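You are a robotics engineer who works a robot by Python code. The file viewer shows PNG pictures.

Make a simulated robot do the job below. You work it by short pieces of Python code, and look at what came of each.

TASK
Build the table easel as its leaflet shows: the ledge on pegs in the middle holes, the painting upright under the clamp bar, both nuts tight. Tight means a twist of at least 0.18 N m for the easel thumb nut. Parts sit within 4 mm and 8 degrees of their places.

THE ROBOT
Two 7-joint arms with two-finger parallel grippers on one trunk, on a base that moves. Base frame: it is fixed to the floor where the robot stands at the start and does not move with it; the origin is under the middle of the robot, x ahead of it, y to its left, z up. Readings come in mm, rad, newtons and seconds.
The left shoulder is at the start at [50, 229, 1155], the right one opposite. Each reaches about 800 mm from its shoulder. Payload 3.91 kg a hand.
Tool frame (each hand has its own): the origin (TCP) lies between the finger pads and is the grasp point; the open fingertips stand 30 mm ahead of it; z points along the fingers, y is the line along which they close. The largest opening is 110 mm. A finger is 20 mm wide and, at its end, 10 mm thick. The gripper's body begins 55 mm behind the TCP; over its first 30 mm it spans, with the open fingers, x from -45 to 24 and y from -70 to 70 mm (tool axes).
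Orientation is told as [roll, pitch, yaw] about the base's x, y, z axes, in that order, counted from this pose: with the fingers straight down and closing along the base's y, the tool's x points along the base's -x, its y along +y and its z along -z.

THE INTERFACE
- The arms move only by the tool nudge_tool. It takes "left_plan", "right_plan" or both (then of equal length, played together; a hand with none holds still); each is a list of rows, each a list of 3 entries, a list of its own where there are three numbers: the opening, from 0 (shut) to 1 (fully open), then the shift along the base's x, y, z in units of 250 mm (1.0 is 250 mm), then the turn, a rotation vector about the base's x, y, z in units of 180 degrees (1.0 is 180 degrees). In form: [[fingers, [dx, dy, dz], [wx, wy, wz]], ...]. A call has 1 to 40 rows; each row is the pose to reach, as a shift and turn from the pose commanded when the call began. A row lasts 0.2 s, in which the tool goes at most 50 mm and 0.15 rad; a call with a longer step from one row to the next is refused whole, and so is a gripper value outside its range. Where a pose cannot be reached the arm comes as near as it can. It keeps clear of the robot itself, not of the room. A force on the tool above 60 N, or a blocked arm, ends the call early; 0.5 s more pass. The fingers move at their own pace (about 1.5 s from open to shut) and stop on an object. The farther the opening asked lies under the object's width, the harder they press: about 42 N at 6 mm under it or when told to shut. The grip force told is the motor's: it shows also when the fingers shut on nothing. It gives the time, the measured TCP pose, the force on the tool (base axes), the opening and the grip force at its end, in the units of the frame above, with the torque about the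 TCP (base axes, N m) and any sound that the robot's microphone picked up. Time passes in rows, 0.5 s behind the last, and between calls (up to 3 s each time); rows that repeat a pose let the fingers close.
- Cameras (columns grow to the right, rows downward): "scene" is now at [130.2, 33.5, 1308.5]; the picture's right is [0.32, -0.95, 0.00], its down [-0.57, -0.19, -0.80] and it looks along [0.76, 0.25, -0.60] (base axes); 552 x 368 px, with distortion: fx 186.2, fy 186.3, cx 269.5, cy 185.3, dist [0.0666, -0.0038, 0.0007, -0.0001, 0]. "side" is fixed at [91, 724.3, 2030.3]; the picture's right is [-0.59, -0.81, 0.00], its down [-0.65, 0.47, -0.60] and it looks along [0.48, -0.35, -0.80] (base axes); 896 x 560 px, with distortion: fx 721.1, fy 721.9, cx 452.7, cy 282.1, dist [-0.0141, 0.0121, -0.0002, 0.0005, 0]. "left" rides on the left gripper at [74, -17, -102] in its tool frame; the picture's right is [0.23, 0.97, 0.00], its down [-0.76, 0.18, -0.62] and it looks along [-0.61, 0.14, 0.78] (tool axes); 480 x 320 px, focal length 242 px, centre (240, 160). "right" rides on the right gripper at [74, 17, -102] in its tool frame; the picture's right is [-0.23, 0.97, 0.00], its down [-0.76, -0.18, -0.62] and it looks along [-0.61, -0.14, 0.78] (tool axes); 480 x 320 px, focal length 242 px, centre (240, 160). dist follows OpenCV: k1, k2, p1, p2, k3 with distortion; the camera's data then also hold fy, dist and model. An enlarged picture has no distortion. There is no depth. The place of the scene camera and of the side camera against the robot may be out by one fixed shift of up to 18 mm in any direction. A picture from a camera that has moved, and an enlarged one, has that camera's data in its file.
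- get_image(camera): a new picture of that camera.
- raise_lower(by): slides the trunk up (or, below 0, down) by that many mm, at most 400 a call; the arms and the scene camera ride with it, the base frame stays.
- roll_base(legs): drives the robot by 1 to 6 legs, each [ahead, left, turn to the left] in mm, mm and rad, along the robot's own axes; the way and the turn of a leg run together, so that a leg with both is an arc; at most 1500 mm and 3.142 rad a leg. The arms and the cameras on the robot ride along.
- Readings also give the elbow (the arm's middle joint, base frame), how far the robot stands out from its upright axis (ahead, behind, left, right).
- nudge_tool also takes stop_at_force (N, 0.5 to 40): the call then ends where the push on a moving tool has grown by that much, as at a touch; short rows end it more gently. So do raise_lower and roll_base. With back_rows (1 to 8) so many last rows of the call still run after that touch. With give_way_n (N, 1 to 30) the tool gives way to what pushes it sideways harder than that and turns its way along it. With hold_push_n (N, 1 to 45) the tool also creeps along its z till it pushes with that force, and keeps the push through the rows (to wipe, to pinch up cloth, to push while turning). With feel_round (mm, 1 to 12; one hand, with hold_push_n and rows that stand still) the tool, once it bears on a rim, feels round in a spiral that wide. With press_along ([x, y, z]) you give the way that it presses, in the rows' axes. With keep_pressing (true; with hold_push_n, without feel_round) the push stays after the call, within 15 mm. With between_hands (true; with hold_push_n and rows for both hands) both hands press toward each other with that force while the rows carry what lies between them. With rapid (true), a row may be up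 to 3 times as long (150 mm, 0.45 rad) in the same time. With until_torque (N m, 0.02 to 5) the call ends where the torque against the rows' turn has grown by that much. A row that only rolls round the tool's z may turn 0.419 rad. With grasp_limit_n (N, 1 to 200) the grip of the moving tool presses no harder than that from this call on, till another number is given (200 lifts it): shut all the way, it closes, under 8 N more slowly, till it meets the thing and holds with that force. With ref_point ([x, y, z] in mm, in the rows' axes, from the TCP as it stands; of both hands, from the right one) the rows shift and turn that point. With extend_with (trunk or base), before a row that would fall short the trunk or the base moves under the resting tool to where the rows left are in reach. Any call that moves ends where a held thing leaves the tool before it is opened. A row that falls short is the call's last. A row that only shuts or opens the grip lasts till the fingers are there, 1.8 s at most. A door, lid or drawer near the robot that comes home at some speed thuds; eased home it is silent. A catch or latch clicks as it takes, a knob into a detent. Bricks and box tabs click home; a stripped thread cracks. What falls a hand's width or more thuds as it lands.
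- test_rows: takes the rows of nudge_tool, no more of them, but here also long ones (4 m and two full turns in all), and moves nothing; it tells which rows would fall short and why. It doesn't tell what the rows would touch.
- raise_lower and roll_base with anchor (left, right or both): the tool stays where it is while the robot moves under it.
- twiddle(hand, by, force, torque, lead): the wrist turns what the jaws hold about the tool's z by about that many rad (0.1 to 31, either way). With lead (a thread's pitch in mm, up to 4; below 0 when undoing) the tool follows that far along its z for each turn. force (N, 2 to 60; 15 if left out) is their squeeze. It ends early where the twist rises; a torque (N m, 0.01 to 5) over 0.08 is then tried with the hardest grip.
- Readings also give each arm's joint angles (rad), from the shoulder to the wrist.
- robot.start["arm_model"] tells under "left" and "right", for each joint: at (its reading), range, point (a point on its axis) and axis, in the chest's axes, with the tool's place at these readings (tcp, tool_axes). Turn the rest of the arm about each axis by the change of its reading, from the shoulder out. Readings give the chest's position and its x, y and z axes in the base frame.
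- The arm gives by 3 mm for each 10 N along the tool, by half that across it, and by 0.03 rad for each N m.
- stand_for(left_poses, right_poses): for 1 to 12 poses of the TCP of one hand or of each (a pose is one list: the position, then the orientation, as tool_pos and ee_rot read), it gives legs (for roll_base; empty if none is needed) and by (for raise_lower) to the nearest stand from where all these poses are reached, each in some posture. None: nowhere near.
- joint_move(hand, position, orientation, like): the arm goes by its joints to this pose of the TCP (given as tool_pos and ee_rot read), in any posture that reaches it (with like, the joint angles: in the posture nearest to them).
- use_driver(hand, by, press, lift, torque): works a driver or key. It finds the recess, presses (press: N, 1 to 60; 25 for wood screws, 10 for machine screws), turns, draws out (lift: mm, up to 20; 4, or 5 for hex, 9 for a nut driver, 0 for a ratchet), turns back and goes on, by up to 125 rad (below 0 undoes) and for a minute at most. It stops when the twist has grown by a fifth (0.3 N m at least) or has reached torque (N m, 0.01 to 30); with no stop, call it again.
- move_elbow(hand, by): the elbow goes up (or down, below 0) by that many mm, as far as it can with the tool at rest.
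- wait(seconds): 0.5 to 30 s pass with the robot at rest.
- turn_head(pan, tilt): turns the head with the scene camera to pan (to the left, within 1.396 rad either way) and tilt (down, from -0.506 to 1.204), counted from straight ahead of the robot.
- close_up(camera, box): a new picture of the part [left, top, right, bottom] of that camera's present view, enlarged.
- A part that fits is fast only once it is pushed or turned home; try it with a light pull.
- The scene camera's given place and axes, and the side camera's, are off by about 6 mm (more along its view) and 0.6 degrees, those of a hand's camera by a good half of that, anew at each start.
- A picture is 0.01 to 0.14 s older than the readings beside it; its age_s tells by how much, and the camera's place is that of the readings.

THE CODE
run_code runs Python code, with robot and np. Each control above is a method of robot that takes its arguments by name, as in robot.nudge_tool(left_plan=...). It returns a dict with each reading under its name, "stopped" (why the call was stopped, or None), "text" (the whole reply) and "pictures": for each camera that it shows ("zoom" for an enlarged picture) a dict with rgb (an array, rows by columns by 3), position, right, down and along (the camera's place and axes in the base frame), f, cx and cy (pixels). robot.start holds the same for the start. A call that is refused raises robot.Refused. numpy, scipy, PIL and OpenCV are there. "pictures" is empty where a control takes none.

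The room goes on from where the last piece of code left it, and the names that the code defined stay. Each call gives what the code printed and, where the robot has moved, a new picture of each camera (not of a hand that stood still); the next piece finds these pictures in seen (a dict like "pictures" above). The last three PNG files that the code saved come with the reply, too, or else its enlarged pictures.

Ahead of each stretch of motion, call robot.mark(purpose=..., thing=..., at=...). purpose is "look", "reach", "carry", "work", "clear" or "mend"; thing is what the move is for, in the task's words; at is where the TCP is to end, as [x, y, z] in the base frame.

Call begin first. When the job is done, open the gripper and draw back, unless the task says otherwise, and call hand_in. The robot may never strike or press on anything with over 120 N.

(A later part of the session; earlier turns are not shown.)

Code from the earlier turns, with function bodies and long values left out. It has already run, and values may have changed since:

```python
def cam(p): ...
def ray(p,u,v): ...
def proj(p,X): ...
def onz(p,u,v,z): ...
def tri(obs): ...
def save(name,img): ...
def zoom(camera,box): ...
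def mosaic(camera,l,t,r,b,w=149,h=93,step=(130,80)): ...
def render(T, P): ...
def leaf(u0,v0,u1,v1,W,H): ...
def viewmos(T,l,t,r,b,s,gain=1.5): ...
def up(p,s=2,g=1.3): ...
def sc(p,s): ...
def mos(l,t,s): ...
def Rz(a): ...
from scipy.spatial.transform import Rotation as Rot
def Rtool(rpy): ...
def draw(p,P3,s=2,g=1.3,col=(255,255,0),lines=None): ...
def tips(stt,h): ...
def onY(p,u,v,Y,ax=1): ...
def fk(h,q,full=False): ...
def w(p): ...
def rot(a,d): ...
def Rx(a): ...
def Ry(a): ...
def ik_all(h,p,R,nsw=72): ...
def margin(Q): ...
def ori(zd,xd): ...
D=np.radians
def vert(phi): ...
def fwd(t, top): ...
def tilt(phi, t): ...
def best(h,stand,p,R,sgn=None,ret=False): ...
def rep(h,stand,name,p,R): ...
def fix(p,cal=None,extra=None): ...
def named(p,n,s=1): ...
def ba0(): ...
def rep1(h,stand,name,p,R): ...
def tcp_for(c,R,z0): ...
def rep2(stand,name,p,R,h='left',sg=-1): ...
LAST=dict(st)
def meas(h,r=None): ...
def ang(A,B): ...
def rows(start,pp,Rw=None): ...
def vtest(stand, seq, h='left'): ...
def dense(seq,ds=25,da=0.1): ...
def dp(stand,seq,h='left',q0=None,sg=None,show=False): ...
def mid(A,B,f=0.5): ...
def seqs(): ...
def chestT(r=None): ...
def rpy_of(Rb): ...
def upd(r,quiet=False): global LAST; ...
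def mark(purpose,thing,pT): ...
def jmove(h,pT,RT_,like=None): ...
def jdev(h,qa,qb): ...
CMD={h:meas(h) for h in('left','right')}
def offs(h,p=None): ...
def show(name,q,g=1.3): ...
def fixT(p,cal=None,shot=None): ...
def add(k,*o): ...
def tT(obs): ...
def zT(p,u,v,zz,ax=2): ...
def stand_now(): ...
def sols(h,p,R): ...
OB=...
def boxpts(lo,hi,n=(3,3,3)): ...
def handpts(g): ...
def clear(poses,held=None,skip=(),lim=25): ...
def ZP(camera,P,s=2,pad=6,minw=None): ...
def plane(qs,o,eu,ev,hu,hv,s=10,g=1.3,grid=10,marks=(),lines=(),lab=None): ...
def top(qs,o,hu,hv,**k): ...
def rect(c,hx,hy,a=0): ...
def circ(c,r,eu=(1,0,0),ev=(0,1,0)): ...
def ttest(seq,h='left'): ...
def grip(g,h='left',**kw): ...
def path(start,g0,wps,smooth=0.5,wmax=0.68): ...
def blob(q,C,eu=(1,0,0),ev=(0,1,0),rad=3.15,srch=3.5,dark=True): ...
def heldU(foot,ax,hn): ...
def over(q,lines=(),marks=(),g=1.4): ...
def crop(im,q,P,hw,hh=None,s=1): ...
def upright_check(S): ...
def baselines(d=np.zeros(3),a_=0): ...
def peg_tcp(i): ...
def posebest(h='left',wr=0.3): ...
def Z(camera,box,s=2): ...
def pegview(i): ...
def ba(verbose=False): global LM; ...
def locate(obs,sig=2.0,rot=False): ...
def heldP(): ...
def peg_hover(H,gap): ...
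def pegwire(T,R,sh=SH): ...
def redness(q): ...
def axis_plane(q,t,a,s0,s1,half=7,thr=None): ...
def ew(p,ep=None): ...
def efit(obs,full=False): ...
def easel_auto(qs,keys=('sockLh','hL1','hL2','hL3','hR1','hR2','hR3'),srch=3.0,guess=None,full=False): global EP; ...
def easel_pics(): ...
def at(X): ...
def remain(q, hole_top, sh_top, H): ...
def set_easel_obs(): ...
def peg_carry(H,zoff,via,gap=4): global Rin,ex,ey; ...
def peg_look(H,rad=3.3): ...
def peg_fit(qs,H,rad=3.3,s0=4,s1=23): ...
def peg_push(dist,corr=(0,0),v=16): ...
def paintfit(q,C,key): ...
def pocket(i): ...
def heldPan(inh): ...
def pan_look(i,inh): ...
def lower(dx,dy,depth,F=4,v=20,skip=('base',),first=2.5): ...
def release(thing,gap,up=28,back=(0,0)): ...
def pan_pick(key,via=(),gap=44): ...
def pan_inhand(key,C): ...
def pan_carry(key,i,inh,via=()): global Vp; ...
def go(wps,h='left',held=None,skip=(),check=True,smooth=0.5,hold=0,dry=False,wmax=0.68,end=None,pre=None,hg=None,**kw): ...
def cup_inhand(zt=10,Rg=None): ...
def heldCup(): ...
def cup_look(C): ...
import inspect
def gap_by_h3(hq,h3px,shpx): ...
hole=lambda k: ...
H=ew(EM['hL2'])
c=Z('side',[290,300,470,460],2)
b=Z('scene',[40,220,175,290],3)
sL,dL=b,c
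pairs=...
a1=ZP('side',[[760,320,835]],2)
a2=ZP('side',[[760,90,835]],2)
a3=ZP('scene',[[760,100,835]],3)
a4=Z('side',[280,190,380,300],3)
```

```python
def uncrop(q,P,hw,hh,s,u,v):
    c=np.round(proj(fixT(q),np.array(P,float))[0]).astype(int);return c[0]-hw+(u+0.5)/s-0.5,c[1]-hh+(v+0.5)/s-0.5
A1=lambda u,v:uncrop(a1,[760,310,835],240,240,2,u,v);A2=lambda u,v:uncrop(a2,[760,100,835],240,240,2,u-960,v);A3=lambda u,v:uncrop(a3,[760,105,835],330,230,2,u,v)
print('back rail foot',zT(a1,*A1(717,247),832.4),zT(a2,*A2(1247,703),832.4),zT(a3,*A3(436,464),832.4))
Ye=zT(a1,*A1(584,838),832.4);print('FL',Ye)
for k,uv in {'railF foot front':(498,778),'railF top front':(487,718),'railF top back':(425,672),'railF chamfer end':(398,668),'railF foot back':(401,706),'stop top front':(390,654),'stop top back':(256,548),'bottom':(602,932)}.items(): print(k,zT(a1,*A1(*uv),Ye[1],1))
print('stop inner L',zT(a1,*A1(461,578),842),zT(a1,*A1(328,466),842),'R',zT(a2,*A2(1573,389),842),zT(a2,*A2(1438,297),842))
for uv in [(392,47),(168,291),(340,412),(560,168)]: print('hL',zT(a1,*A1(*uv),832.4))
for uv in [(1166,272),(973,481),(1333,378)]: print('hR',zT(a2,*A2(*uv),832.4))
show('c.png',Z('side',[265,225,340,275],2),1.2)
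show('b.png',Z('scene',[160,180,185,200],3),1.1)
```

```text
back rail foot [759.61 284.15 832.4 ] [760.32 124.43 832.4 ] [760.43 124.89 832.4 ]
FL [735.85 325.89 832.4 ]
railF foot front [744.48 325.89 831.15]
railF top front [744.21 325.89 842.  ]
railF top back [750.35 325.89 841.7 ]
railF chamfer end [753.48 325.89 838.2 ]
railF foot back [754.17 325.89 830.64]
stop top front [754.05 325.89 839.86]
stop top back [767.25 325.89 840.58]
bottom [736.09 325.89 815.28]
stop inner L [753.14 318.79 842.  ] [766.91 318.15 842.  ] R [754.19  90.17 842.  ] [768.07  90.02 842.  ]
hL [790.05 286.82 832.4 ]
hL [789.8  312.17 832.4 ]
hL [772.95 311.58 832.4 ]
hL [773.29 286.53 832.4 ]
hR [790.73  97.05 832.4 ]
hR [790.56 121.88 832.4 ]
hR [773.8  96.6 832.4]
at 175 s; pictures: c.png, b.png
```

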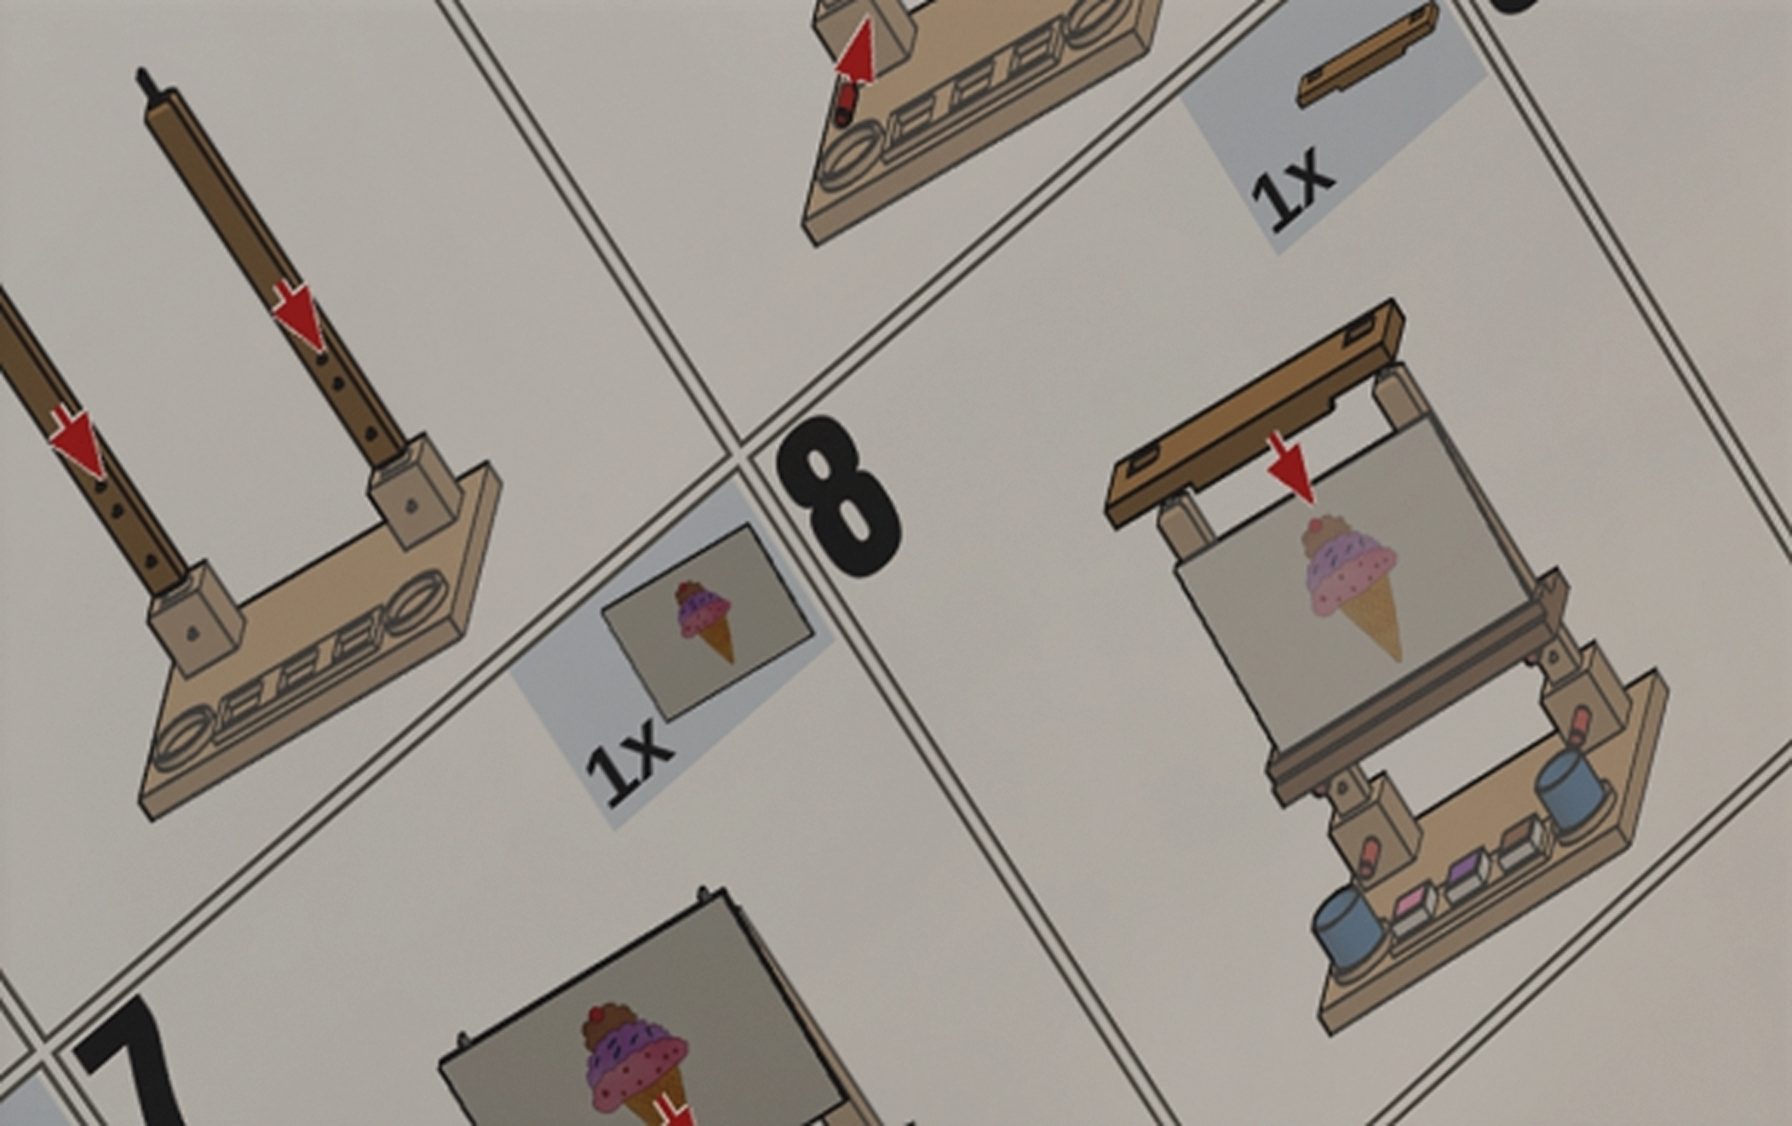

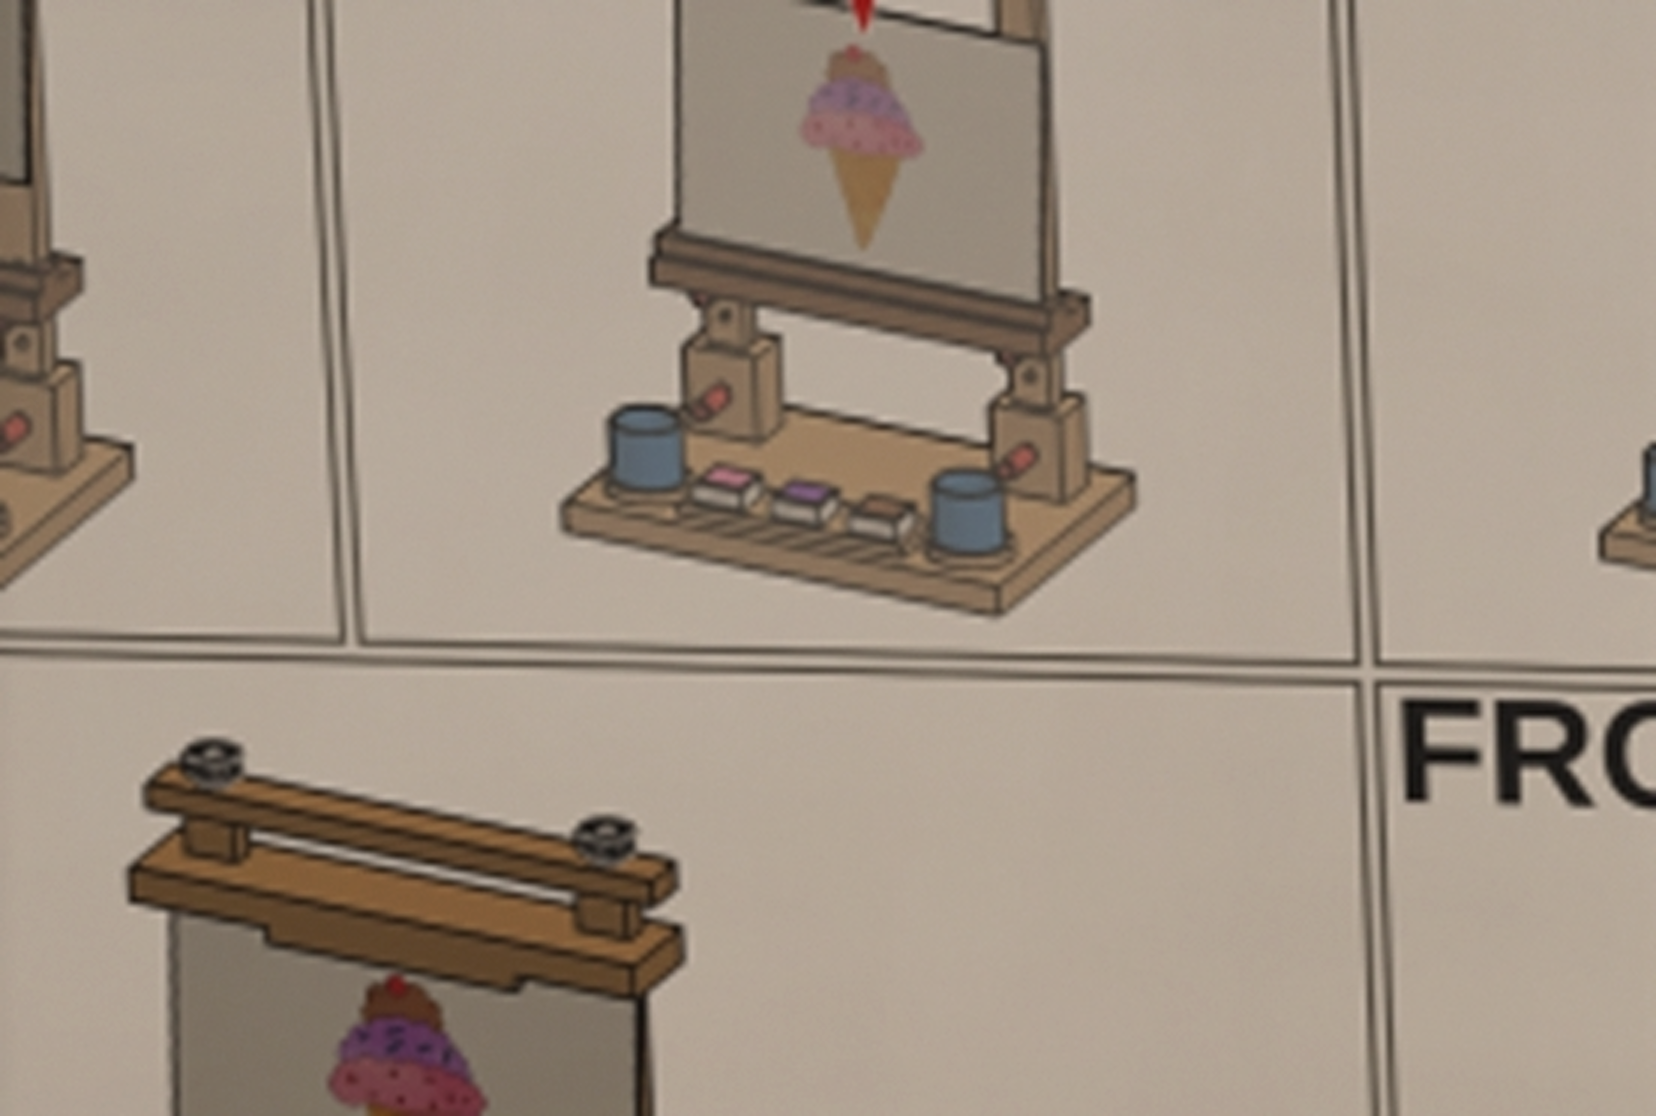

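```python
T,R=posebest()
P,r_=handpts(10);W=P@R.T+T
w1=ZP('side',W,2,pad=12);w2=ZP('scene',W,3,pad=8)
def axes(T,R):
    return [np.array([T+R@[0,0,-z],T+R@[30,0,-z]]) for z in (0,55,100,150,200)]+[np.array([T,T+R@[0,0,-220]])]
save('a.png',over(w1,axes(T,R),g=1.8));save('b.png',over(w2,axes(T,R),g=1.5))
print(robot.start['arm_model']['left'])
```

```text
{'at': [2.02022, 0.81856, -1.39138, 2.13367, -1.0259, 1.81322, -1.72735], 'range': [[-1.15192, 2.96706], [-0.40143, 2.56563], [-2.56563, 2.56563], [0.03491, 2.51327], [-2.86234, 2.86234], [-2.00713, 2.00713], [-3.00197, 3.00197]], 'point': [[50.0, 164.6, 0.0], [50.0, 229.0, 0.0], [107.2, 296.9, 27.6], [252.2, 441.9, 101.5], [283.4, 355.1, 134.7], [314.7, 159.6, 184.0], [314.7, 159.5, 129.0]], 'axis': [[0.0, -1.0, 0.0], [-0.4344, 0.0, 0.9007], [-0.6154, -0.7302, -0.2968], [0.5447, -0.1219, -0.8297], [-0.1533, 0.9582, -0.2415], [0.9874, 0.1581, 0.0003], [-0.0006, 0.0013, 1.0]], 'slides': [False, False, False, False, False, False, False], 'tcp': [314.8, 159.4, -6.0], 'tool_axes': [[-1.0, -0.0023, -0.0006], [-0.0023, 1.0, -0.0013], [0.0006, -0.0013, -1.0]]}
at 175 s; pictures: a.png, b.png
```

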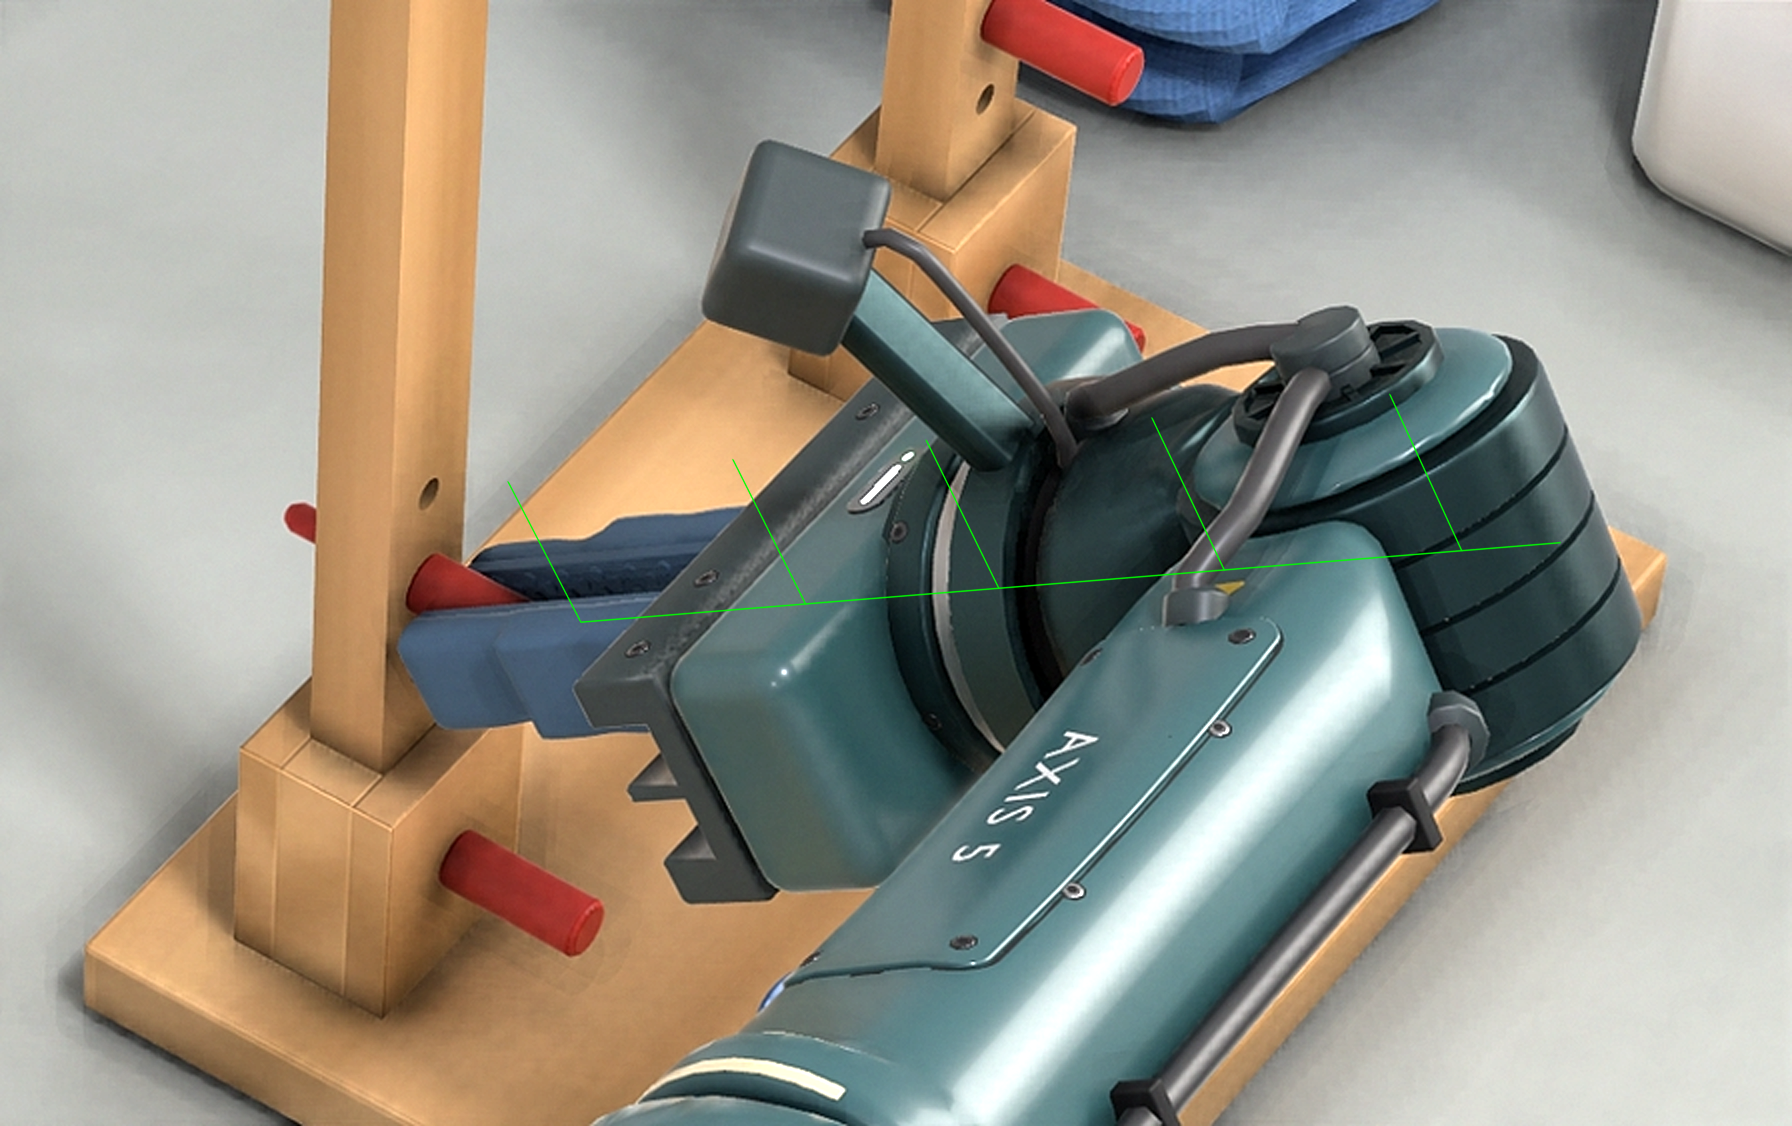

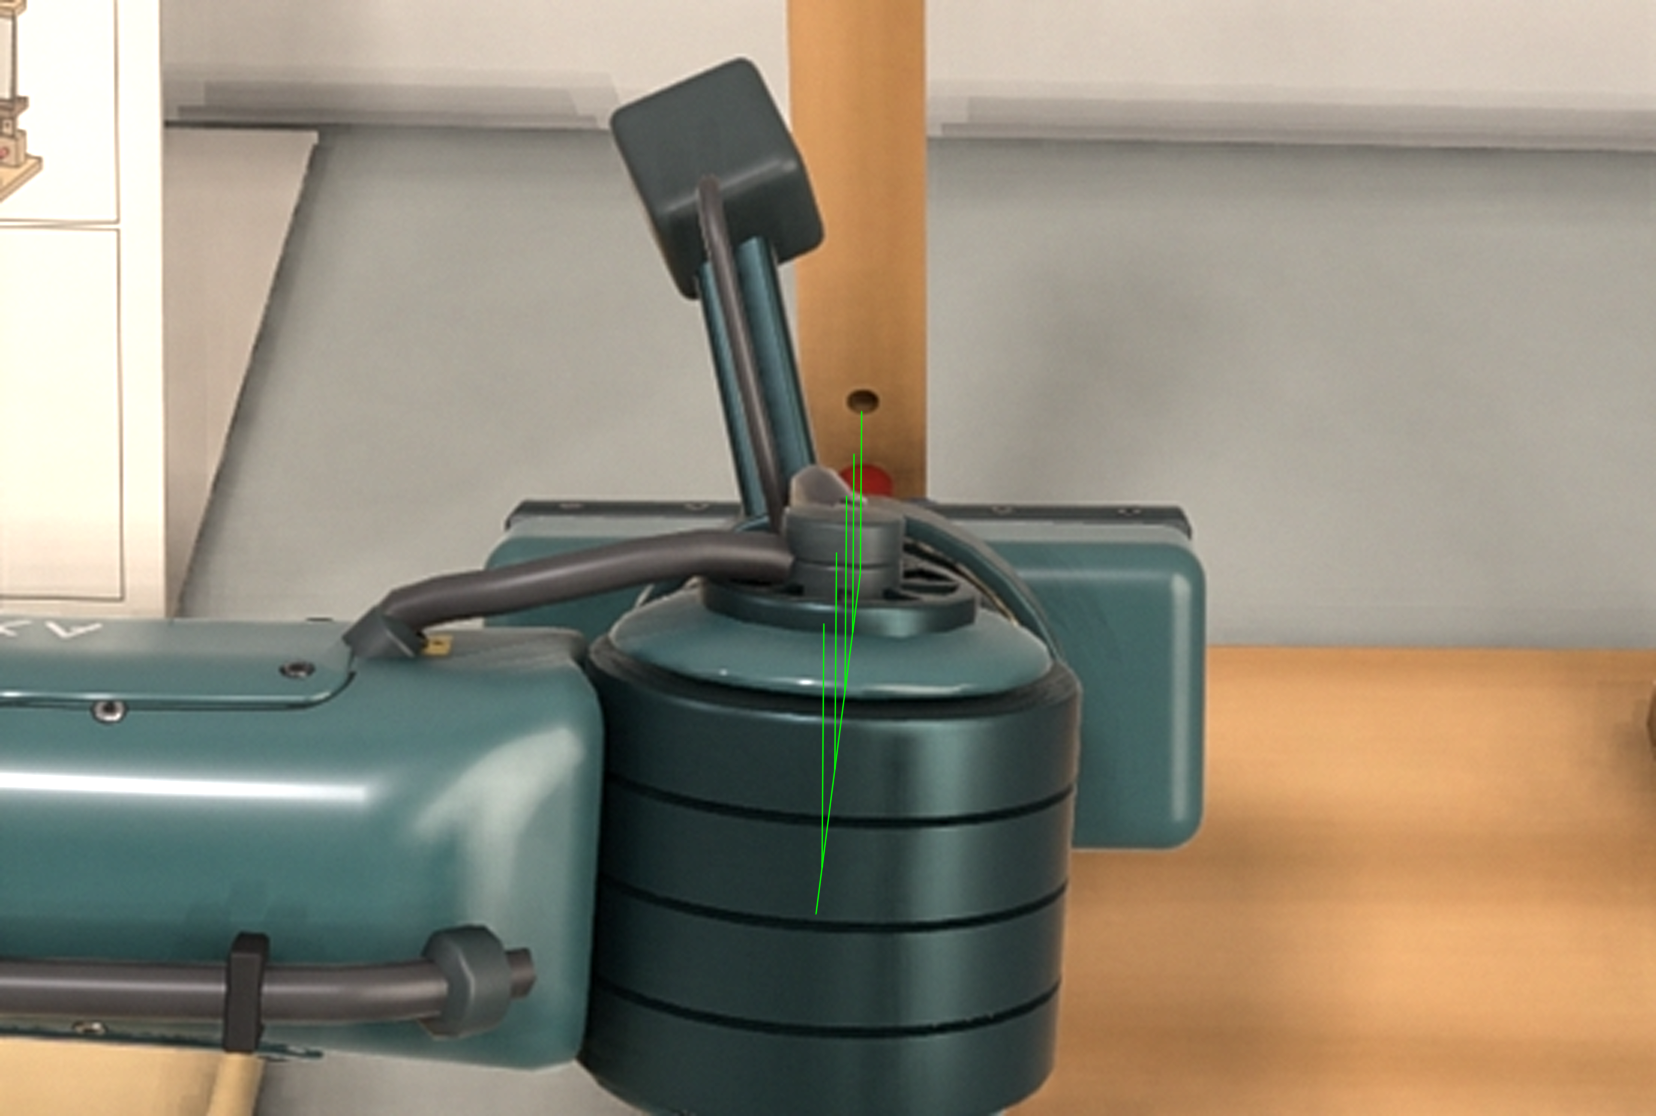

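```python
print(LAST['stands out'],stand_now(),LAST['robot x, y, heading'],LAST['trunk travel left (down, up)'],LAST['head pan, tilt'])
V90=vert(90)
def chk(stand):
    print('stand',stand,'shoulder',np.round(Rz(D(stand[2]))@[50,229,0]+[stand[0],stand[1],stand[3]]))
    for n,p,R in [('ledge pick',(767.4,189,842),V90),('ledge hov',ew([-14.4,-15,1186]),V90),('ledge down',ew([-14.4,-15,943]),V90),
      ('paint pick',(836,364,952),vert(180)),('paint up',(836,364,1000),vert(180)),('paint hov',ew([-20,0,1110]),V90),
      ('clamp pick',(857,189,842),V90),('top pick',(941,96,838),V90),('top hov',ew([0,0,1186]),V90),
      ('wash',(700,-80,845),V90),('nutL',(710,192,838),V90),('studL',ew([0,95,1186]),V90),('studR',ew([0,-95,1186]),V90)]:
        rep2(stand,n,p,R)
for st in [(364,-285,-20,1265),(355,-275,-28,1265)]: chk(st)
w=Z('side',[540,250,800,560],1);show('a.png',w,1.6)
```

```text
[575.0, 295.0, 456.0, 419.0] [np.float64(320.70390055942266), np.float64(-281.68467861417656), np.float64(-16.202064631903394), np.float64(1206.9)] [389.0, -179.7, 0.01] [-426.0, 77.0] [0.321, 0.639]
stand (364, -285, -20, 1265) shoulder [ 489.  -87. 1265.]
ledge pick       -1.00 [ 1.7  0.6  2.5  1.6 -1.9 -1.6 -0.1] d=455 elbow [ 784.   10. 1273.] n>0.1: 0
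ledge hov         0.47 [ 1.9  0.3 -1.8  1.2  2.4 -0.8  2.5] d=531 elbow [ 785. -111. 1356.] n>0.1: 26
ledge down        0.72 [ 1.4  0.3 -1.7  1.1  2.1 -0.5  2.3] d=536 elbow [ 792. -115. 1200.] n>0.1: 27
paint pick        0.65 [-0.3  1.3  0.3  0.8  2.2 -0.7  2.1] d=581 elbow [ 591.  199. 1197.] n>0.1: 5
paint up         -1.00 [ 1.8  0.9  2.1  0.8 -1.1 -1.2  1.4] d=573 elbow [ 738.   97. 1289.] n>0.1: 0
paint hov         0.52 [ 1.8  0.4 -1.8  1.3  2.3 -0.6  2.5] d=507 elbow [ 794.  -89. 1323.] n>0.1: 26
clamp pick        0.63 [-0.2  1.1  0.   1.3  2.2 -1.4  1.3] d=515 elbow [ 574.  181. 1133.] n>0.1: 11
top pick          0.70 [ 0.4  1.  -0.5  1.1  2.1 -1.3  1.4] d=541 elbow [ 654.  127. 1112.] n>0.1: 17
top hov           0.51 [ 1.9  0.4 -1.7  1.1  2.3 -0.8  2.5] d=534 elbow [ 789. -102. 1345.] n>0.1: 26
wash              0.31 [-0.4  0.   0.3  2.2  1.1 -1.7  1.9] d=311 elbow [409. -49. 967.] n>0.1: 23
nutL             -1.00 [ 1.6  0.7  2.4  1.7 -1.9 -1.6 -0.3] d=427 elbow [ 781.   21. 1265.] n>0.1: 0
studL             0.51 [ 1.8  0.6 -1.6  1.4  2.3 -0.9  2.5] d=490 elbow [ 782.  -11. 1335.] n>0.1: 24
studR             0.38 [ 1.8 -0.  -1.5  0.6  2.2 -0.9  2.4] d=591 elbow [ 766. -216. 1323.] n>0.1: 22
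stand (355, -275, -28, 1265) shoulder [ 507.  -96. 1265.]
ledge pick       -1.00 [ 1.6  0.7  2.4  1.6 -1.8 -1.7 -0.2] d=451 elbow [ 805.   -9. 1255.] n>0.1: 0
ledge hov         0.43 [ 2.   0.5 -1.9  1.3  2.4 -0.7  2.5] d=512 elbow [ 799. -104. 1370.] n>0.1: 28
ledge down        0.67 [ 1.4  0.5 -1.7  1.3  2.2 -0.4  2.3] d=517 elbow [ 813. -110. 1214.] n>0.1: 29
paint pick       -1.00 [ 1.5  1.1  2.1  0.8 -0.9 -1.2  1.4] d=579 elbow [ 752.   94. 1243.] n>0.1: 0
paint up         -1.00 [ 1.7  1.1  1.9  0.9 -0.9 -1.2  1.4] d=570 elbow [ 757.   88. 1278.] n>0.1: 0
paint hov         0.49 [ 1.9  0.6 -1.9  1.4  2.4 -0.5  2.5] d=488 elbow [ 808.  -85. 1339.] n>0.1: 28
clamp pick        0.23 [-0.9  1.3  0.3  1.3  2.6 -1.2  1.1] d=508 elbow [ 610.  190. 1203.] n>0.1: 2
top pick          0.71 [ 0.   1.1 -0.1  1.2  2.1 -1.3  1.4] d=530 elbow [ 655.  131. 1114.] n>0.1: 14
top hov           0.48 [ 1.9  0.5 -1.8  1.3  2.4 -0.7  2.5] d=515 elbow [ 803.  -94. 1358.] n>0.1: 29
wash              0.27 [-0.5  0.2  0.3  2.2  1.2 -1.4  2. ] d=300 elbow [425.  35. 996.] n>0.1: 19
nutL             -1.00 [ 1.5  0.8  2.4  1.7 -1.8 -1.7 -0.4] d=424 elbow [ 801.    2. 1243.] n>0.1: 0
studL             0.49 [ 2.   0.8 -1.8  1.5  2.3 -0.8  2.5] d=471 elbow [ 792.   -4. 1345.] n>0.1: 23
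studR             0.49 [ 1.8  0.2 -1.7  0.9  2.3 -0.8  2.5] d=572 elbow [ 792. -198. 1336.] n>0.1: 27
at 175 s; pictures: a.png
```

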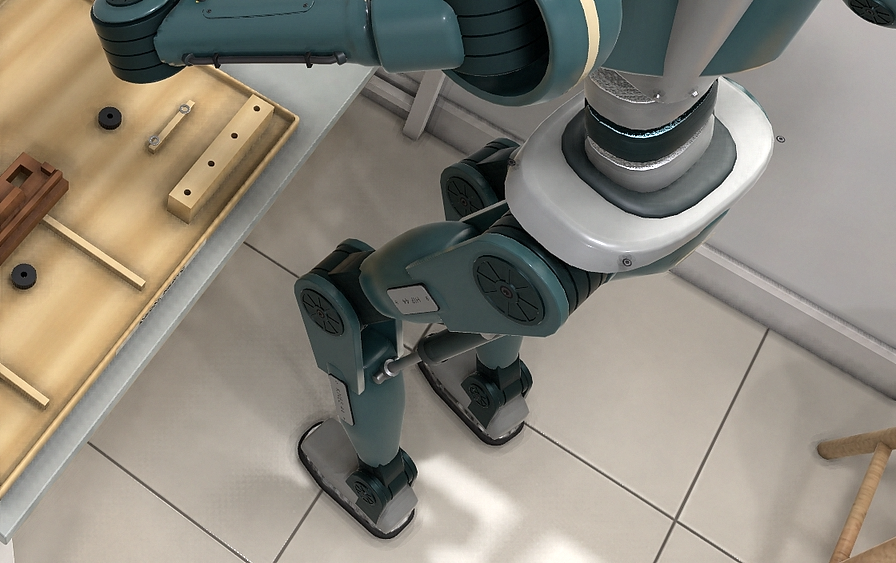

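```python
import builtins
qn=np.array(LAST['left_joint angles']);cc,Rc_=chestT()
Rl=Rot.from_euler('YXZ',[-qn[0],qn[1],qn[2]]).as_matrix()@Ry(-qn[3])@Rot.from_euler('ZYZ',[qn[4],-qn[5],qn[6]]).as_matrix()
R0fit=(Rc_.T@meas('left')[1]).T@Rl;print(R0fit)
R0_IK=np.round(R0fit)
src=inspect.getsource(ik_all).replace('R@R0)','R@R0_IK)');exec(src)
rep2(stand_now(),'now',*CMD['left']);print(qn)
for st in [(364,-285,-20,1265),(355,-275,-28,1265)]: chk(st)
```

```text
[[-1.  0. -0.]
 [ 0.  1. -0.]
 [ 0. -0. -1.]]
now               0.63 [ 0.4  0.3 -0.6  1.8 -0.3 -1.4 -2.2] d=402 elbow [568. -45. 929.] n>0.1: 26
[ 1.02  0.63 -1.48  1.84  0.12 -1.47 -1.51]
stand (364, -285, -20, 1265) shoulder [ 489.  -87. 1265.]
ledge pick       -1.00 [ 1.7  0.6  2.5  1.6 -1.7 -0.6  2.9] d=455 elbow [ 784.   10. 1273.] n>0.1: 0
ledge hov         0.52 [ 2.   0.3 -2.   1.2  2.1 -1.5 -0.5] d=531 elbow [ 771. -118. 1392.] n>0.1: 14
ledge down        0.70 [ 1.4  0.3 -1.7  1.1  1.5 -1.3 -0.4] d=536 elbow [ 794. -118. 1212.] n>0.1: 31
paint pick        0.71 [-0.4  1.4  0.2  0.8  1.7 -1.3 -0.5] d=581 elbow [ 596.  202. 1221.] n>0.1: 9
paint up         -1.00 [ 1.8  0.9  2.1  0.8 -2.1 -1.2 -1.3] d=573 elbow [ 738.   97. 1289.] n>0.1: 0
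paint hov         0.58 [ 1.8  0.4 -1.9  1.3  1.9 -1.4 -0.4] d=507 elbow [ 791.  -92. 1337.] n>0.1: 16
clamp pick        1.11 [ 0.4  1.5 -1.1  1.3  1.7 -0.9 -1.5] d=515 elbow [ 621.  190. 1219.] n>0.1: 15
top pick          1.00 [ 1.   1.2 -1.5  1.1  1.6 -1.  -1.3] d=541 elbow [ 690.  137. 1188.] n>0.1: 22
top hov           0.52 [ 2.   0.3 -2.1  1.1  2.1 -1.5 -0.5] d=534 elbow [ 772. -111. 1393.] n>0.1: 15
wash              0.31 [-0.4  0.6 -0.   2.2  0.5 -1.7 -0.9] d=311 elbow [ 467.  110. 1026.] n>0.1: 23
nutL             -1.00 [ 1.6  0.7  2.4  1.7 -1.5 -0.7  2.6] d=427 elbow [ 781.   21. 1265.] n>0.1: 0
studL             0.50 [ 2.1  0.6 -2.1  1.4  2.  -1.5 -0.5] d=490 elbow [ 764.  -20. 1394.] n>0.1: 12
studR             0.37 [ 1.9 -0.  -1.9  0.6  2.  -1.6 -0.6] d=591 elbow [ 758. -217. 1350.] n>0.1: 18
stand (355, -275, -28, 1265) shoulder [ 507.  -96. 1265.]
ledge pick       -1.00 [ 1.6  0.7  2.4  1.6 -1.6 -0.7  2.9] d=451 elbow [ 805.   -9. 1255.] n>0.1: 0
ledge hov         0.49 [ 2.1  0.5 -2.1  1.3  2.1 -1.5 -0.4] d=512 elbow [ 788. -110. 1396.] n>0.1: 13
ledge down        0.74 [ 1.5  0.5 -1.8  1.3  1.6 -1.2 -0.3] d=517 elbow [ 815. -114. 1228.] n>0.1: 23
paint pick       -1.00 [ 1.5  1.1  2.1  0.8 -1.9 -1.2 -1.3] d=579 elbow [ 752.   94. 1243.] n>0.1: 0
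paint up         -1.00 [ 1.7  1.1  1.9  0.9 -2.  -1.2 -1.4] d=570 elbow [ 757.   88. 1278.] n>0.1: 0
paint hov         0.58 [ 1.9  0.6 -1.9  1.4  1.9 -1.4 -0.3] d=488 elbow [ 808.  -85. 1339.] n>0.1: 14
clamp pick        0.28 [-0.9  1.3  0.3  1.3  1.6 -1.  -1.5] d=508 elbow [ 610.  190. 1203.] n>0.1: 2
top pick          1.08 [ 0.8  1.4 -1.4  1.2  1.7 -0.9 -1.3] d=530 elbow [ 702.  138. 1206.] n>0.1: 19
top hov           0.50 [ 2.   0.5 -2.   1.3  2.  -1.5 -0.4] d=515 elbow [ 793.  -98. 1385.] n>0.1: 13
wash              0.27 [-0.5  0.3  0.2  2.2  0.4 -1.7 -1.1] d=300 elbow [ 433.   55. 1004.] n>0.1: 19
nutL             -1.00 [ 1.5  0.8  2.4  1.7 -1.4 -0.8  2.6] d=424 elbow [ 801.    2. 1243.] n>0.1: 0
studL             0.46 [ 2.1  0.8 -2.   1.5  1.9 -1.5 -0.5] d=471 elbow [ 782.   -8. 1377.] n>0.1: 11
studR             0.47 [ 2.   0.2 -2.1  0.9  2.2 -1.5 -0.5] d=572 elbow [ 775. -205. 1379.] n>0.1: 15
at 175 s; pictures: none, as the robot has not moved
```

```python
import time
V180=vert(180);A_=lambda *x:np.array(x,float)
def seqs():
    S={}
    S['ledge']=[(A_(767,189,900),V90),(A_(767,189,842),V90),(A_(767,170,920),V90),(A_(790,-150,1120),V90),(ew([-70,-15,1195]),V90),(ew([-14.4,-15,1186]),V90),(ew([-14.4,-15,943]),V90)]
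    S['paint']=[(ew([-14.4,-15,990]),V90),(ew([-150,0,1010]),V90),(A_(800,100,1030),vert(150)),(A_(830,364,1000),V180),(A_(830,364,952),V180),(A_(830,364,1000),V180),(A_(790,100,1090),vert(135)),(ew([-130,0,1115]),V90),(ew([-20,0,1110]),V90)]
    S['clamp']=[(ew([-120,0,1130]),V90),(A_(820,0,1000),V90),(A_(857,189,842),V90),(A_(850,170,920),V90),(A_(800,-150,1150),V90),(ew([-14.4,-15,1186]),V90)]
    S['top']=[(A_(820,-100,1100),V90),(A_(941,96,838),V90),(A_(900,80,920),V90),(A_(820,-150,1150),V90),(ew([0,0,1186]),V90)]
    S['wash']=[(ew([0,0,1200]),V90),(A_(780,-200,1100),V90),(A_(700,-80,845),V90),(A_(780,-200,1150),V90),(ew([0,-95,1186]),V90)]
    S['nut']=[(ew([0,95,1200]),V90),(A_(780,-100,1100),V90),(A_(710,192,838),V90),(A_(780,-100,1150),V90),(ew([0,95,1186]),V90)]
    return S
SQ=seqs();t0=time.time()
for st in [(365,-285,-20,1245),(365,-285,-16,1245),(365,-280,-16,1265),(380,-285,-16,1265),(380,-300,-10,1265),(395,-310,-5,1265),(365,-260,-16,1265),(350,-280,-16,1245)]:
    print(st,np.round(Rz(D(st[2]))@[50,229,0]+[st[0],st[1],0])[:2],{k:round(float(dp(st,s,sg=-1)[0]),2) for k,s in SQ.items()})
print(time.time()-t0)
```

```text
(365, -285, -20, 1245) [490. -87.] {'ledge': 0.07, 'paint': 0.07, 'clamp': 0.15, 'top': 0.31, 'wash': 0.12, 'nut': 0.1}
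(365, -285, -16, 1245) [476. -79.] {'ledge': 0.21, 'paint': 0.08, 'clamp': 0.21, 'top': 0.44, 'wash': 0.12, 'nut': 0.17}
(365, -280, -16, 1265) [476. -74.] {'ledge': 0.24, 'paint': 0.13, 'clamp': 0.25, 'top': 0.44, 'wash': 0.13, 'nut': 0.16}
(380, -285, -16, 1265) [491. -79.] {'ledge': 0.2, 'paint': 0.21, 'clamp': 0.2, 'top': 0.38, 'wash': 0.15, 'nut': 0.03}
(380, -300, -10, 1265) [469. -83.] {'ledge': 0.26, 'paint': 0.14, 'clamp': 0.43, 'top': 0.47, 'wash': 0.06, 'nut': 0.18}
(395, -310, -5, 1265) [465. -86.] {'ledge': 0.34, 'paint': 0.24, 'clamp': 0.41, 'top': 0.43, 'wash': -0.05, 'nut': 0.21}
(365, -260, -16, 1265) [476. -54.] {'ledge': 0.26, 'paint': 0.11, 'clamp': 0.39, 'top': 0.45, 'wash': -1.0, 'nut': 0.15}
(350, -280, -16, 1245) [461. -74.] {'ledge': 0.21, 'paint': 0.1, 'clamp': 0.26, 'top': 0.45, 'wash': -1.0, 'nut': 0.05}
7.757024526596069
at 175 s; pictures: none, as the robot has not moved
```

```python
for z in (400,450,500): print('knee front',z,zT(w,310,262,z),'knee hub',zT(w,322,313,z))
print('toe',zT(w,310,430,10),'heel',zT(w,400,535,10),'hip hub',zT(w,505,292,780))
st=(376,-285,-15,1265)
for k in('ledge','paint','wash','nut'):
    print(k);dp(st,SQ[k],sg=-1,show=True)
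```

```text
knee front 400 [ 550.91 -229.32  400.  ] knee hub [ 497.62 -173.03  400.  ]
knee front 450 [ 543.13 -202.    450.  ] knee hub [ 491.49 -147.44  450.  ]
knee front 500 [ 535.35 -174.68  500.  ] knee hub [ 485.35 -121.85  500.  ]
toe [ 455.49 -186.62   10.  ] heel [ 262.23 -129.78   10.  ] hip hub [ 311.7  -117.08  780.  ]
ledge
[767. 189. 900.] [ 0.3  1.8 -1.1  1.7  1.7 -0.8 -1.3] [ 561.  221. 1307.] 0.78
[767. 184. 862.] [-0.5  1.8 -0.5  1.7  1.7 -0.6 -1.3] [ 599.  210. 1299.] 0.68
[768. 150. 932.] [ 0.1  1.9 -0.8  1.9  1.7 -0.8 -1.2] [ 570.  212. 1340.] 0.63
[774.  70. 982.] [ 0.   1.9 -0.6  2.1  1.6 -0.9 -0.9] [ 573.  209. 1348.] 0.41
[ 780.  -10. 1032.] [ 0.1  1.5 -0.2  2.2  1.5 -1.5 -0.6] [ 584.  217. 1249.] 0.29
[ 786.  -90. 1082.] [ 1.   1.2 -0.9  2.2  1.5 -1.8 -0.4] [ 657.  175. 1214.] 0.23
[ 797. -171. 1127.] [ 1.5  1.  -1.3  2.1  1.6 -1.8 -0.2] [ 727.  116. 1258.] 0.24
[ 823. -255. 1154.] [ 1.7  0.7 -1.4  1.9  1.7 -1.7 -0.1] [ 771.   37. 1294.] 0.28
[ 850. -339. 1181.] [ 1.8  0.4 -1.5  1.6  1.7 -1.7 -0.1] [ 788.  -49. 1322.] 0.28
[ 900. -380. 1189.] [ 1.8  0.2 -1.6  1.2  1.8 -1.7 -0.3] [ 784. -106. 1337.] 0.31
[ 919. -379. 1113.] [ 1.7  0.2 -1.6  1.2  1.7 -1.6 -0.4] [ 791. -107. 1297.] 0.42
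[ 919. -379. 1016.] [ 1.5  0.2 -1.7  1.2  1.6 -1.4 -0.4] [ 792. -109. 1243.] 0.56
[ 919. -379.  943.] [ 1.4  0.2 -1.7  1.1  1.5 -1.3 -0.4] [ 785. -119. 1202.] 0.58
paint
[ 919. -379.  990.] [ 1.5  0.2 -1.8  1.1  1.6 -1.3 -0.4] [ 791. -116. 1248.] 0.60
[ 828. -371. 1003.] [ 1.6  0.3 -1.8  1.6  1.6 -1.3 -0. ] [ 794.  -81. 1263.] 0.67
[ 785. -318. 1012.] [ 1.5  0.5 -1.7  1.9  1.5 -1.4  0.2] [ 789.  -22. 1254.] 0.60
[ 788. -220. 1016.] [ 1.4  0.8 -1.5  2.1  1.4 -1.5  0.3] [ 749.   78. 1218.] 0.43
[ 792. -121. 1021.] [ 1.1  1.2 -1.3  2.2  1.4 -1.6  0.2] [ 680.  158. 1213.] 0.33
[ 796.  -23. 1025.] [ 0.3  1.4 -0.4  2.2  1.4 -1.6  0.1] [ 600.  206. 1209.] 0.34
[ 799.   75. 1029.] [ 0.3  1.8 -0.6  2.   1.7 -1.2  0. ] [ 560.  216. 1335.] 0.47
[ 808.  172. 1022.] [ 0.3  1.9 -0.8  1.8  1.8 -1.1 -0.1] [ 546.  215. 1352.] 0.66
[ 819.  268. 1011.] [ 0.1  1.9 -0.8  1.4  2.1 -1.  -0.3] [ 566.  210. 1353.] 0.67
[ 830.  364. 1000.] [-0.   1.6 -0.4  0.9  1.9 -1.3 -0.5] [ 582.  218. 1276.] 0.75
[ 830.  364. 1000.] [-0.   1.6 -0.4  0.9  1.9 -1.3 -0.5] [ 582.  218. 1276.] 0.75
[ 817.  276. 1030.] [ 0.1  1.9 -0.8  1.4  2.1 -1.  -0.5] [ 560.  208. 1362.] 0.64
[ 803.  188. 1060.] [ 0.4  2.  -0.8  1.8  1.9 -1.1 -0.4] [ 528.  213. 1368.] 0.59
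[ 790.  100. 1090.] [ 0.5  1.9 -0.7  2.   1.8 -1.3 -0.3] [ 525.  216. 1360.] 0.48
[ 793.    2. 1095.] [ 0.   1.7 -0.   2.2  1.7 -1.5 -0.1] [ 582.  215. 1307.] 0.34
[ 795.  -97. 1101.] [ 1.1  1.2 -1.   2.2  1.6 -1.8  0.1] [ 670.  168. 1222.] 0.20
[ 798. -195. 1106.] [ 1.3  0.9 -1.1  2.1  1.5 -1.9  0.2] [ 741.   88. 1210.] 0.14
[ 801. -293. 1111.] [ 1.4  0.6 -1.3  1.9  1.5 -1.8  0.1] [ 783.   -1. 1230.] 0.19
[ 825. -366. 1114.] [ 1.4  0.3 -1.2  1.6  1.4 -1.8 -0. ] [ 792.  -78. 1225.] 0.16
[ 913. -364. 1110.] [ 1.5  0.3 -1.3  1.3  1.4 -1.8 -0.4] [ 792.  -97. 1236.] 0.21
[ 913. -364. 1110.] [ 1.5  0.3 -1.3  1.3  1.4 -1.8 -0.4] [ 792.  -97. 1236.] 0.21
wash
[ 933. -364. 1200.] [ 2.   0.2 -2.   1.1  2.1 -1.5 -0.5] [ 764. -115. 1392.] 0.48
[ 872. -298. 1160.] [ 2.   0.5 -1.9  1.6  1.9 -1.5 -0.3] [ 770.  -16. 1369.] 0.52
[ 811. -233. 1120.] [ 1.9  0.8 -1.8  2.   1.8 -1.5 -0.1] [ 752.   60. 1341.] 0.52
[ 767. -180. 1058.] [ 1.7  1.  -1.8  2.2  1.6 -1.4 -0.1] [ 727.  116. 1284.] 0.27
[ 740. -140.  972.] [ 1.5  1.1 -1.9  2.3  1.3 -1.3 -0.1] [ 699.  146. 1245.] 0.20
[ 713. -100.  888.] [ 1.2  1.2 -1.9  2.3  1.  -1.2 -0.1] [ 669.  166. 1210.] 0.26
[711. -97. 889.] [ 1.2  1.2 -1.9  2.3  1.  -1.1 -0.1] [ 666.  169. 1212.] 0.25
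[ 734. -131.  976.] [ 1.5  1.2 -1.9  2.3  1.3 -1.3 -0.1] [ 691.  154. 1249.] 0.17
[ 757. -166. 1063.] [ 1.7  1.  -1.8  2.3  1.6 -1.4 -0.1] [ 714.  130. 1290.] 0.22
[ 780. -200. 1150.] [ 1.9  0.9 -1.7  2.1  1.8 -1.6 -0.1] [ 732.   97. 1332.] 0.38
[ 828. -280. 1161.] [ 1.8  0.6 -1.6  1.8  1.8 -1.7 -0.1] [ 775.   15. 1323.] 0.36
[ 875. -359. 1172.] [ 1.7  0.3 -1.5  1.4  1.7 -1.7 -0.2] [ 791.  -75. 1312.] 0.28
[ 923. -439. 1183.] [ 1.7 -0.  -1.4  0.8  1.5 -1.8 -0.5] [ 770. -189. 1307.] 0.21
[ 935. -459. 1186.] [ 1.7 -0.2 -1.4  0.5  1.5 -1.8 -0.6] [ 748. -231. 1318.] 0.20
nut
[ 931. -269. 1200.] [ 2.1  0.5 -2.1  1.3  2.1 -1.5 -0.6] [ 756.  -25. 1405.] 0.52
[ 871. -201. 1160.] [ 2.   0.8 -1.9  1.8  1.9 -1.5 -0.4] [ 740.   69. 1363.] 0.50
[ 810. -134. 1120.] [ 1.8  1.1 -1.6  2.1  1.7 -1.6 -0.3] [ 699.  145. 1294.] 0.39
[ 771.  -64. 1067.] [ 0.7  1.3 -0.7  2.3  1.5 -1.7 -0.4] [ 624.  195. 1211.] 0.22
[ 754.   10. 1002.] [-0.1  1.9 -0.4  2.3  1.5 -1.  -0.6] [ 584.  207. 1343.] 0.24
[736.  82. 936.] [ 0.1  1.8 -0.9  2.1  1.4 -0.8 -0.8] [ 565.  215. 1335.] 0.38
[719. 156. 871.] [ 0.1  1.8 -1.1  1.9  1.5 -0.6 -1.1] [ 570.  218. 1314.] 0.62
[718. 160. 873.] [ 0.1  1.8 -1.1  1.9  1.5 -0.6 -1.1] [ 567.  218. 1316.] 0.62
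[733.  95. 942.] [ 0.2  1.9 -1.   2.1  1.4 -0.8 -0.9] [ 555.  216. 1342.] 0.38
[ 749.   30. 1011.] [ 0.2  1.9 -0.6  2.3  1.5 -1.  -0.7] [ 563.  210. 1353.] 0.24
[ 764.  -35. 1081.] [ 0.3  1.4 -0.2  2.3  1.5 -1.7 -0.5] [ 596.  209. 1222.] 0.21
[ 780. -100. 1150.] [ 1.3  1.2 -1.   2.2  1.7 -1.9 -0.3] [ 677.  166. 1245.] 0.12
[ 840. -168. 1164.] [ 1.6  0.9 -1.4  1.9  1.7 -1.8 -0.3] [ 735.  105. 1282.] 0.20
[ 901. -235. 1179.] [ 1.6  0.7 -1.3  1.6  1.6 -1.8 -0.4] [ 776.   26. 1286.] 0.16
[ 931. -269. 1186.] [ 1.6  0.5 -1.3  1.4  1.6 -1.9 -0.5] [ 788.  -19. 1290.] 0.14
at 175 s; pictures: none, as the robot has not moved
```

```python
OB['pegL2']=(H+[-30,-6,-6],H+[24,6,6])
OB['ledge']=([736,82,816],[798.5,326,843]);OB['clamp']=([831,82,808],[884,326,833])
p0,Ra=CMD['left'];t_=p0+[-28,0,30]
end=A_(714,189,900)
wps=[(t_,Ra,28,110),(A_(810,-190,975),mid(Ra,V90,0.25),50,180),(A_(735,60,950),mid(Ra,V90,0.8),84,220),(end,V90,84,160)]
mark('clear','peg',end)
r=go(wps,pre=28,skip=('pegL2',))
```

```text
near: {'upL': (4.4, 0, (10, 14, 30))}
21 rows
t 179.9 stopped: None | L [715.41 191.71 898.3 ] dcmd [ 1.41  2.71 -1.7 ] drot [-0.17 -0.    0.05] gap 84.3 gripF 0.0
   F [ 1.47 -0.33  0.7 ] M [0.   0.01 0.04] q [ 0.66  1.87 -1.31  1.81  1.69 -0.92 -1.35] elbow [ 477.  227. 1267.] chest z 1207.8
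   > left joints allow a turn about the tool's z of: [1.571, -4.363]
at 180 s; pictures: scene, left, side
```

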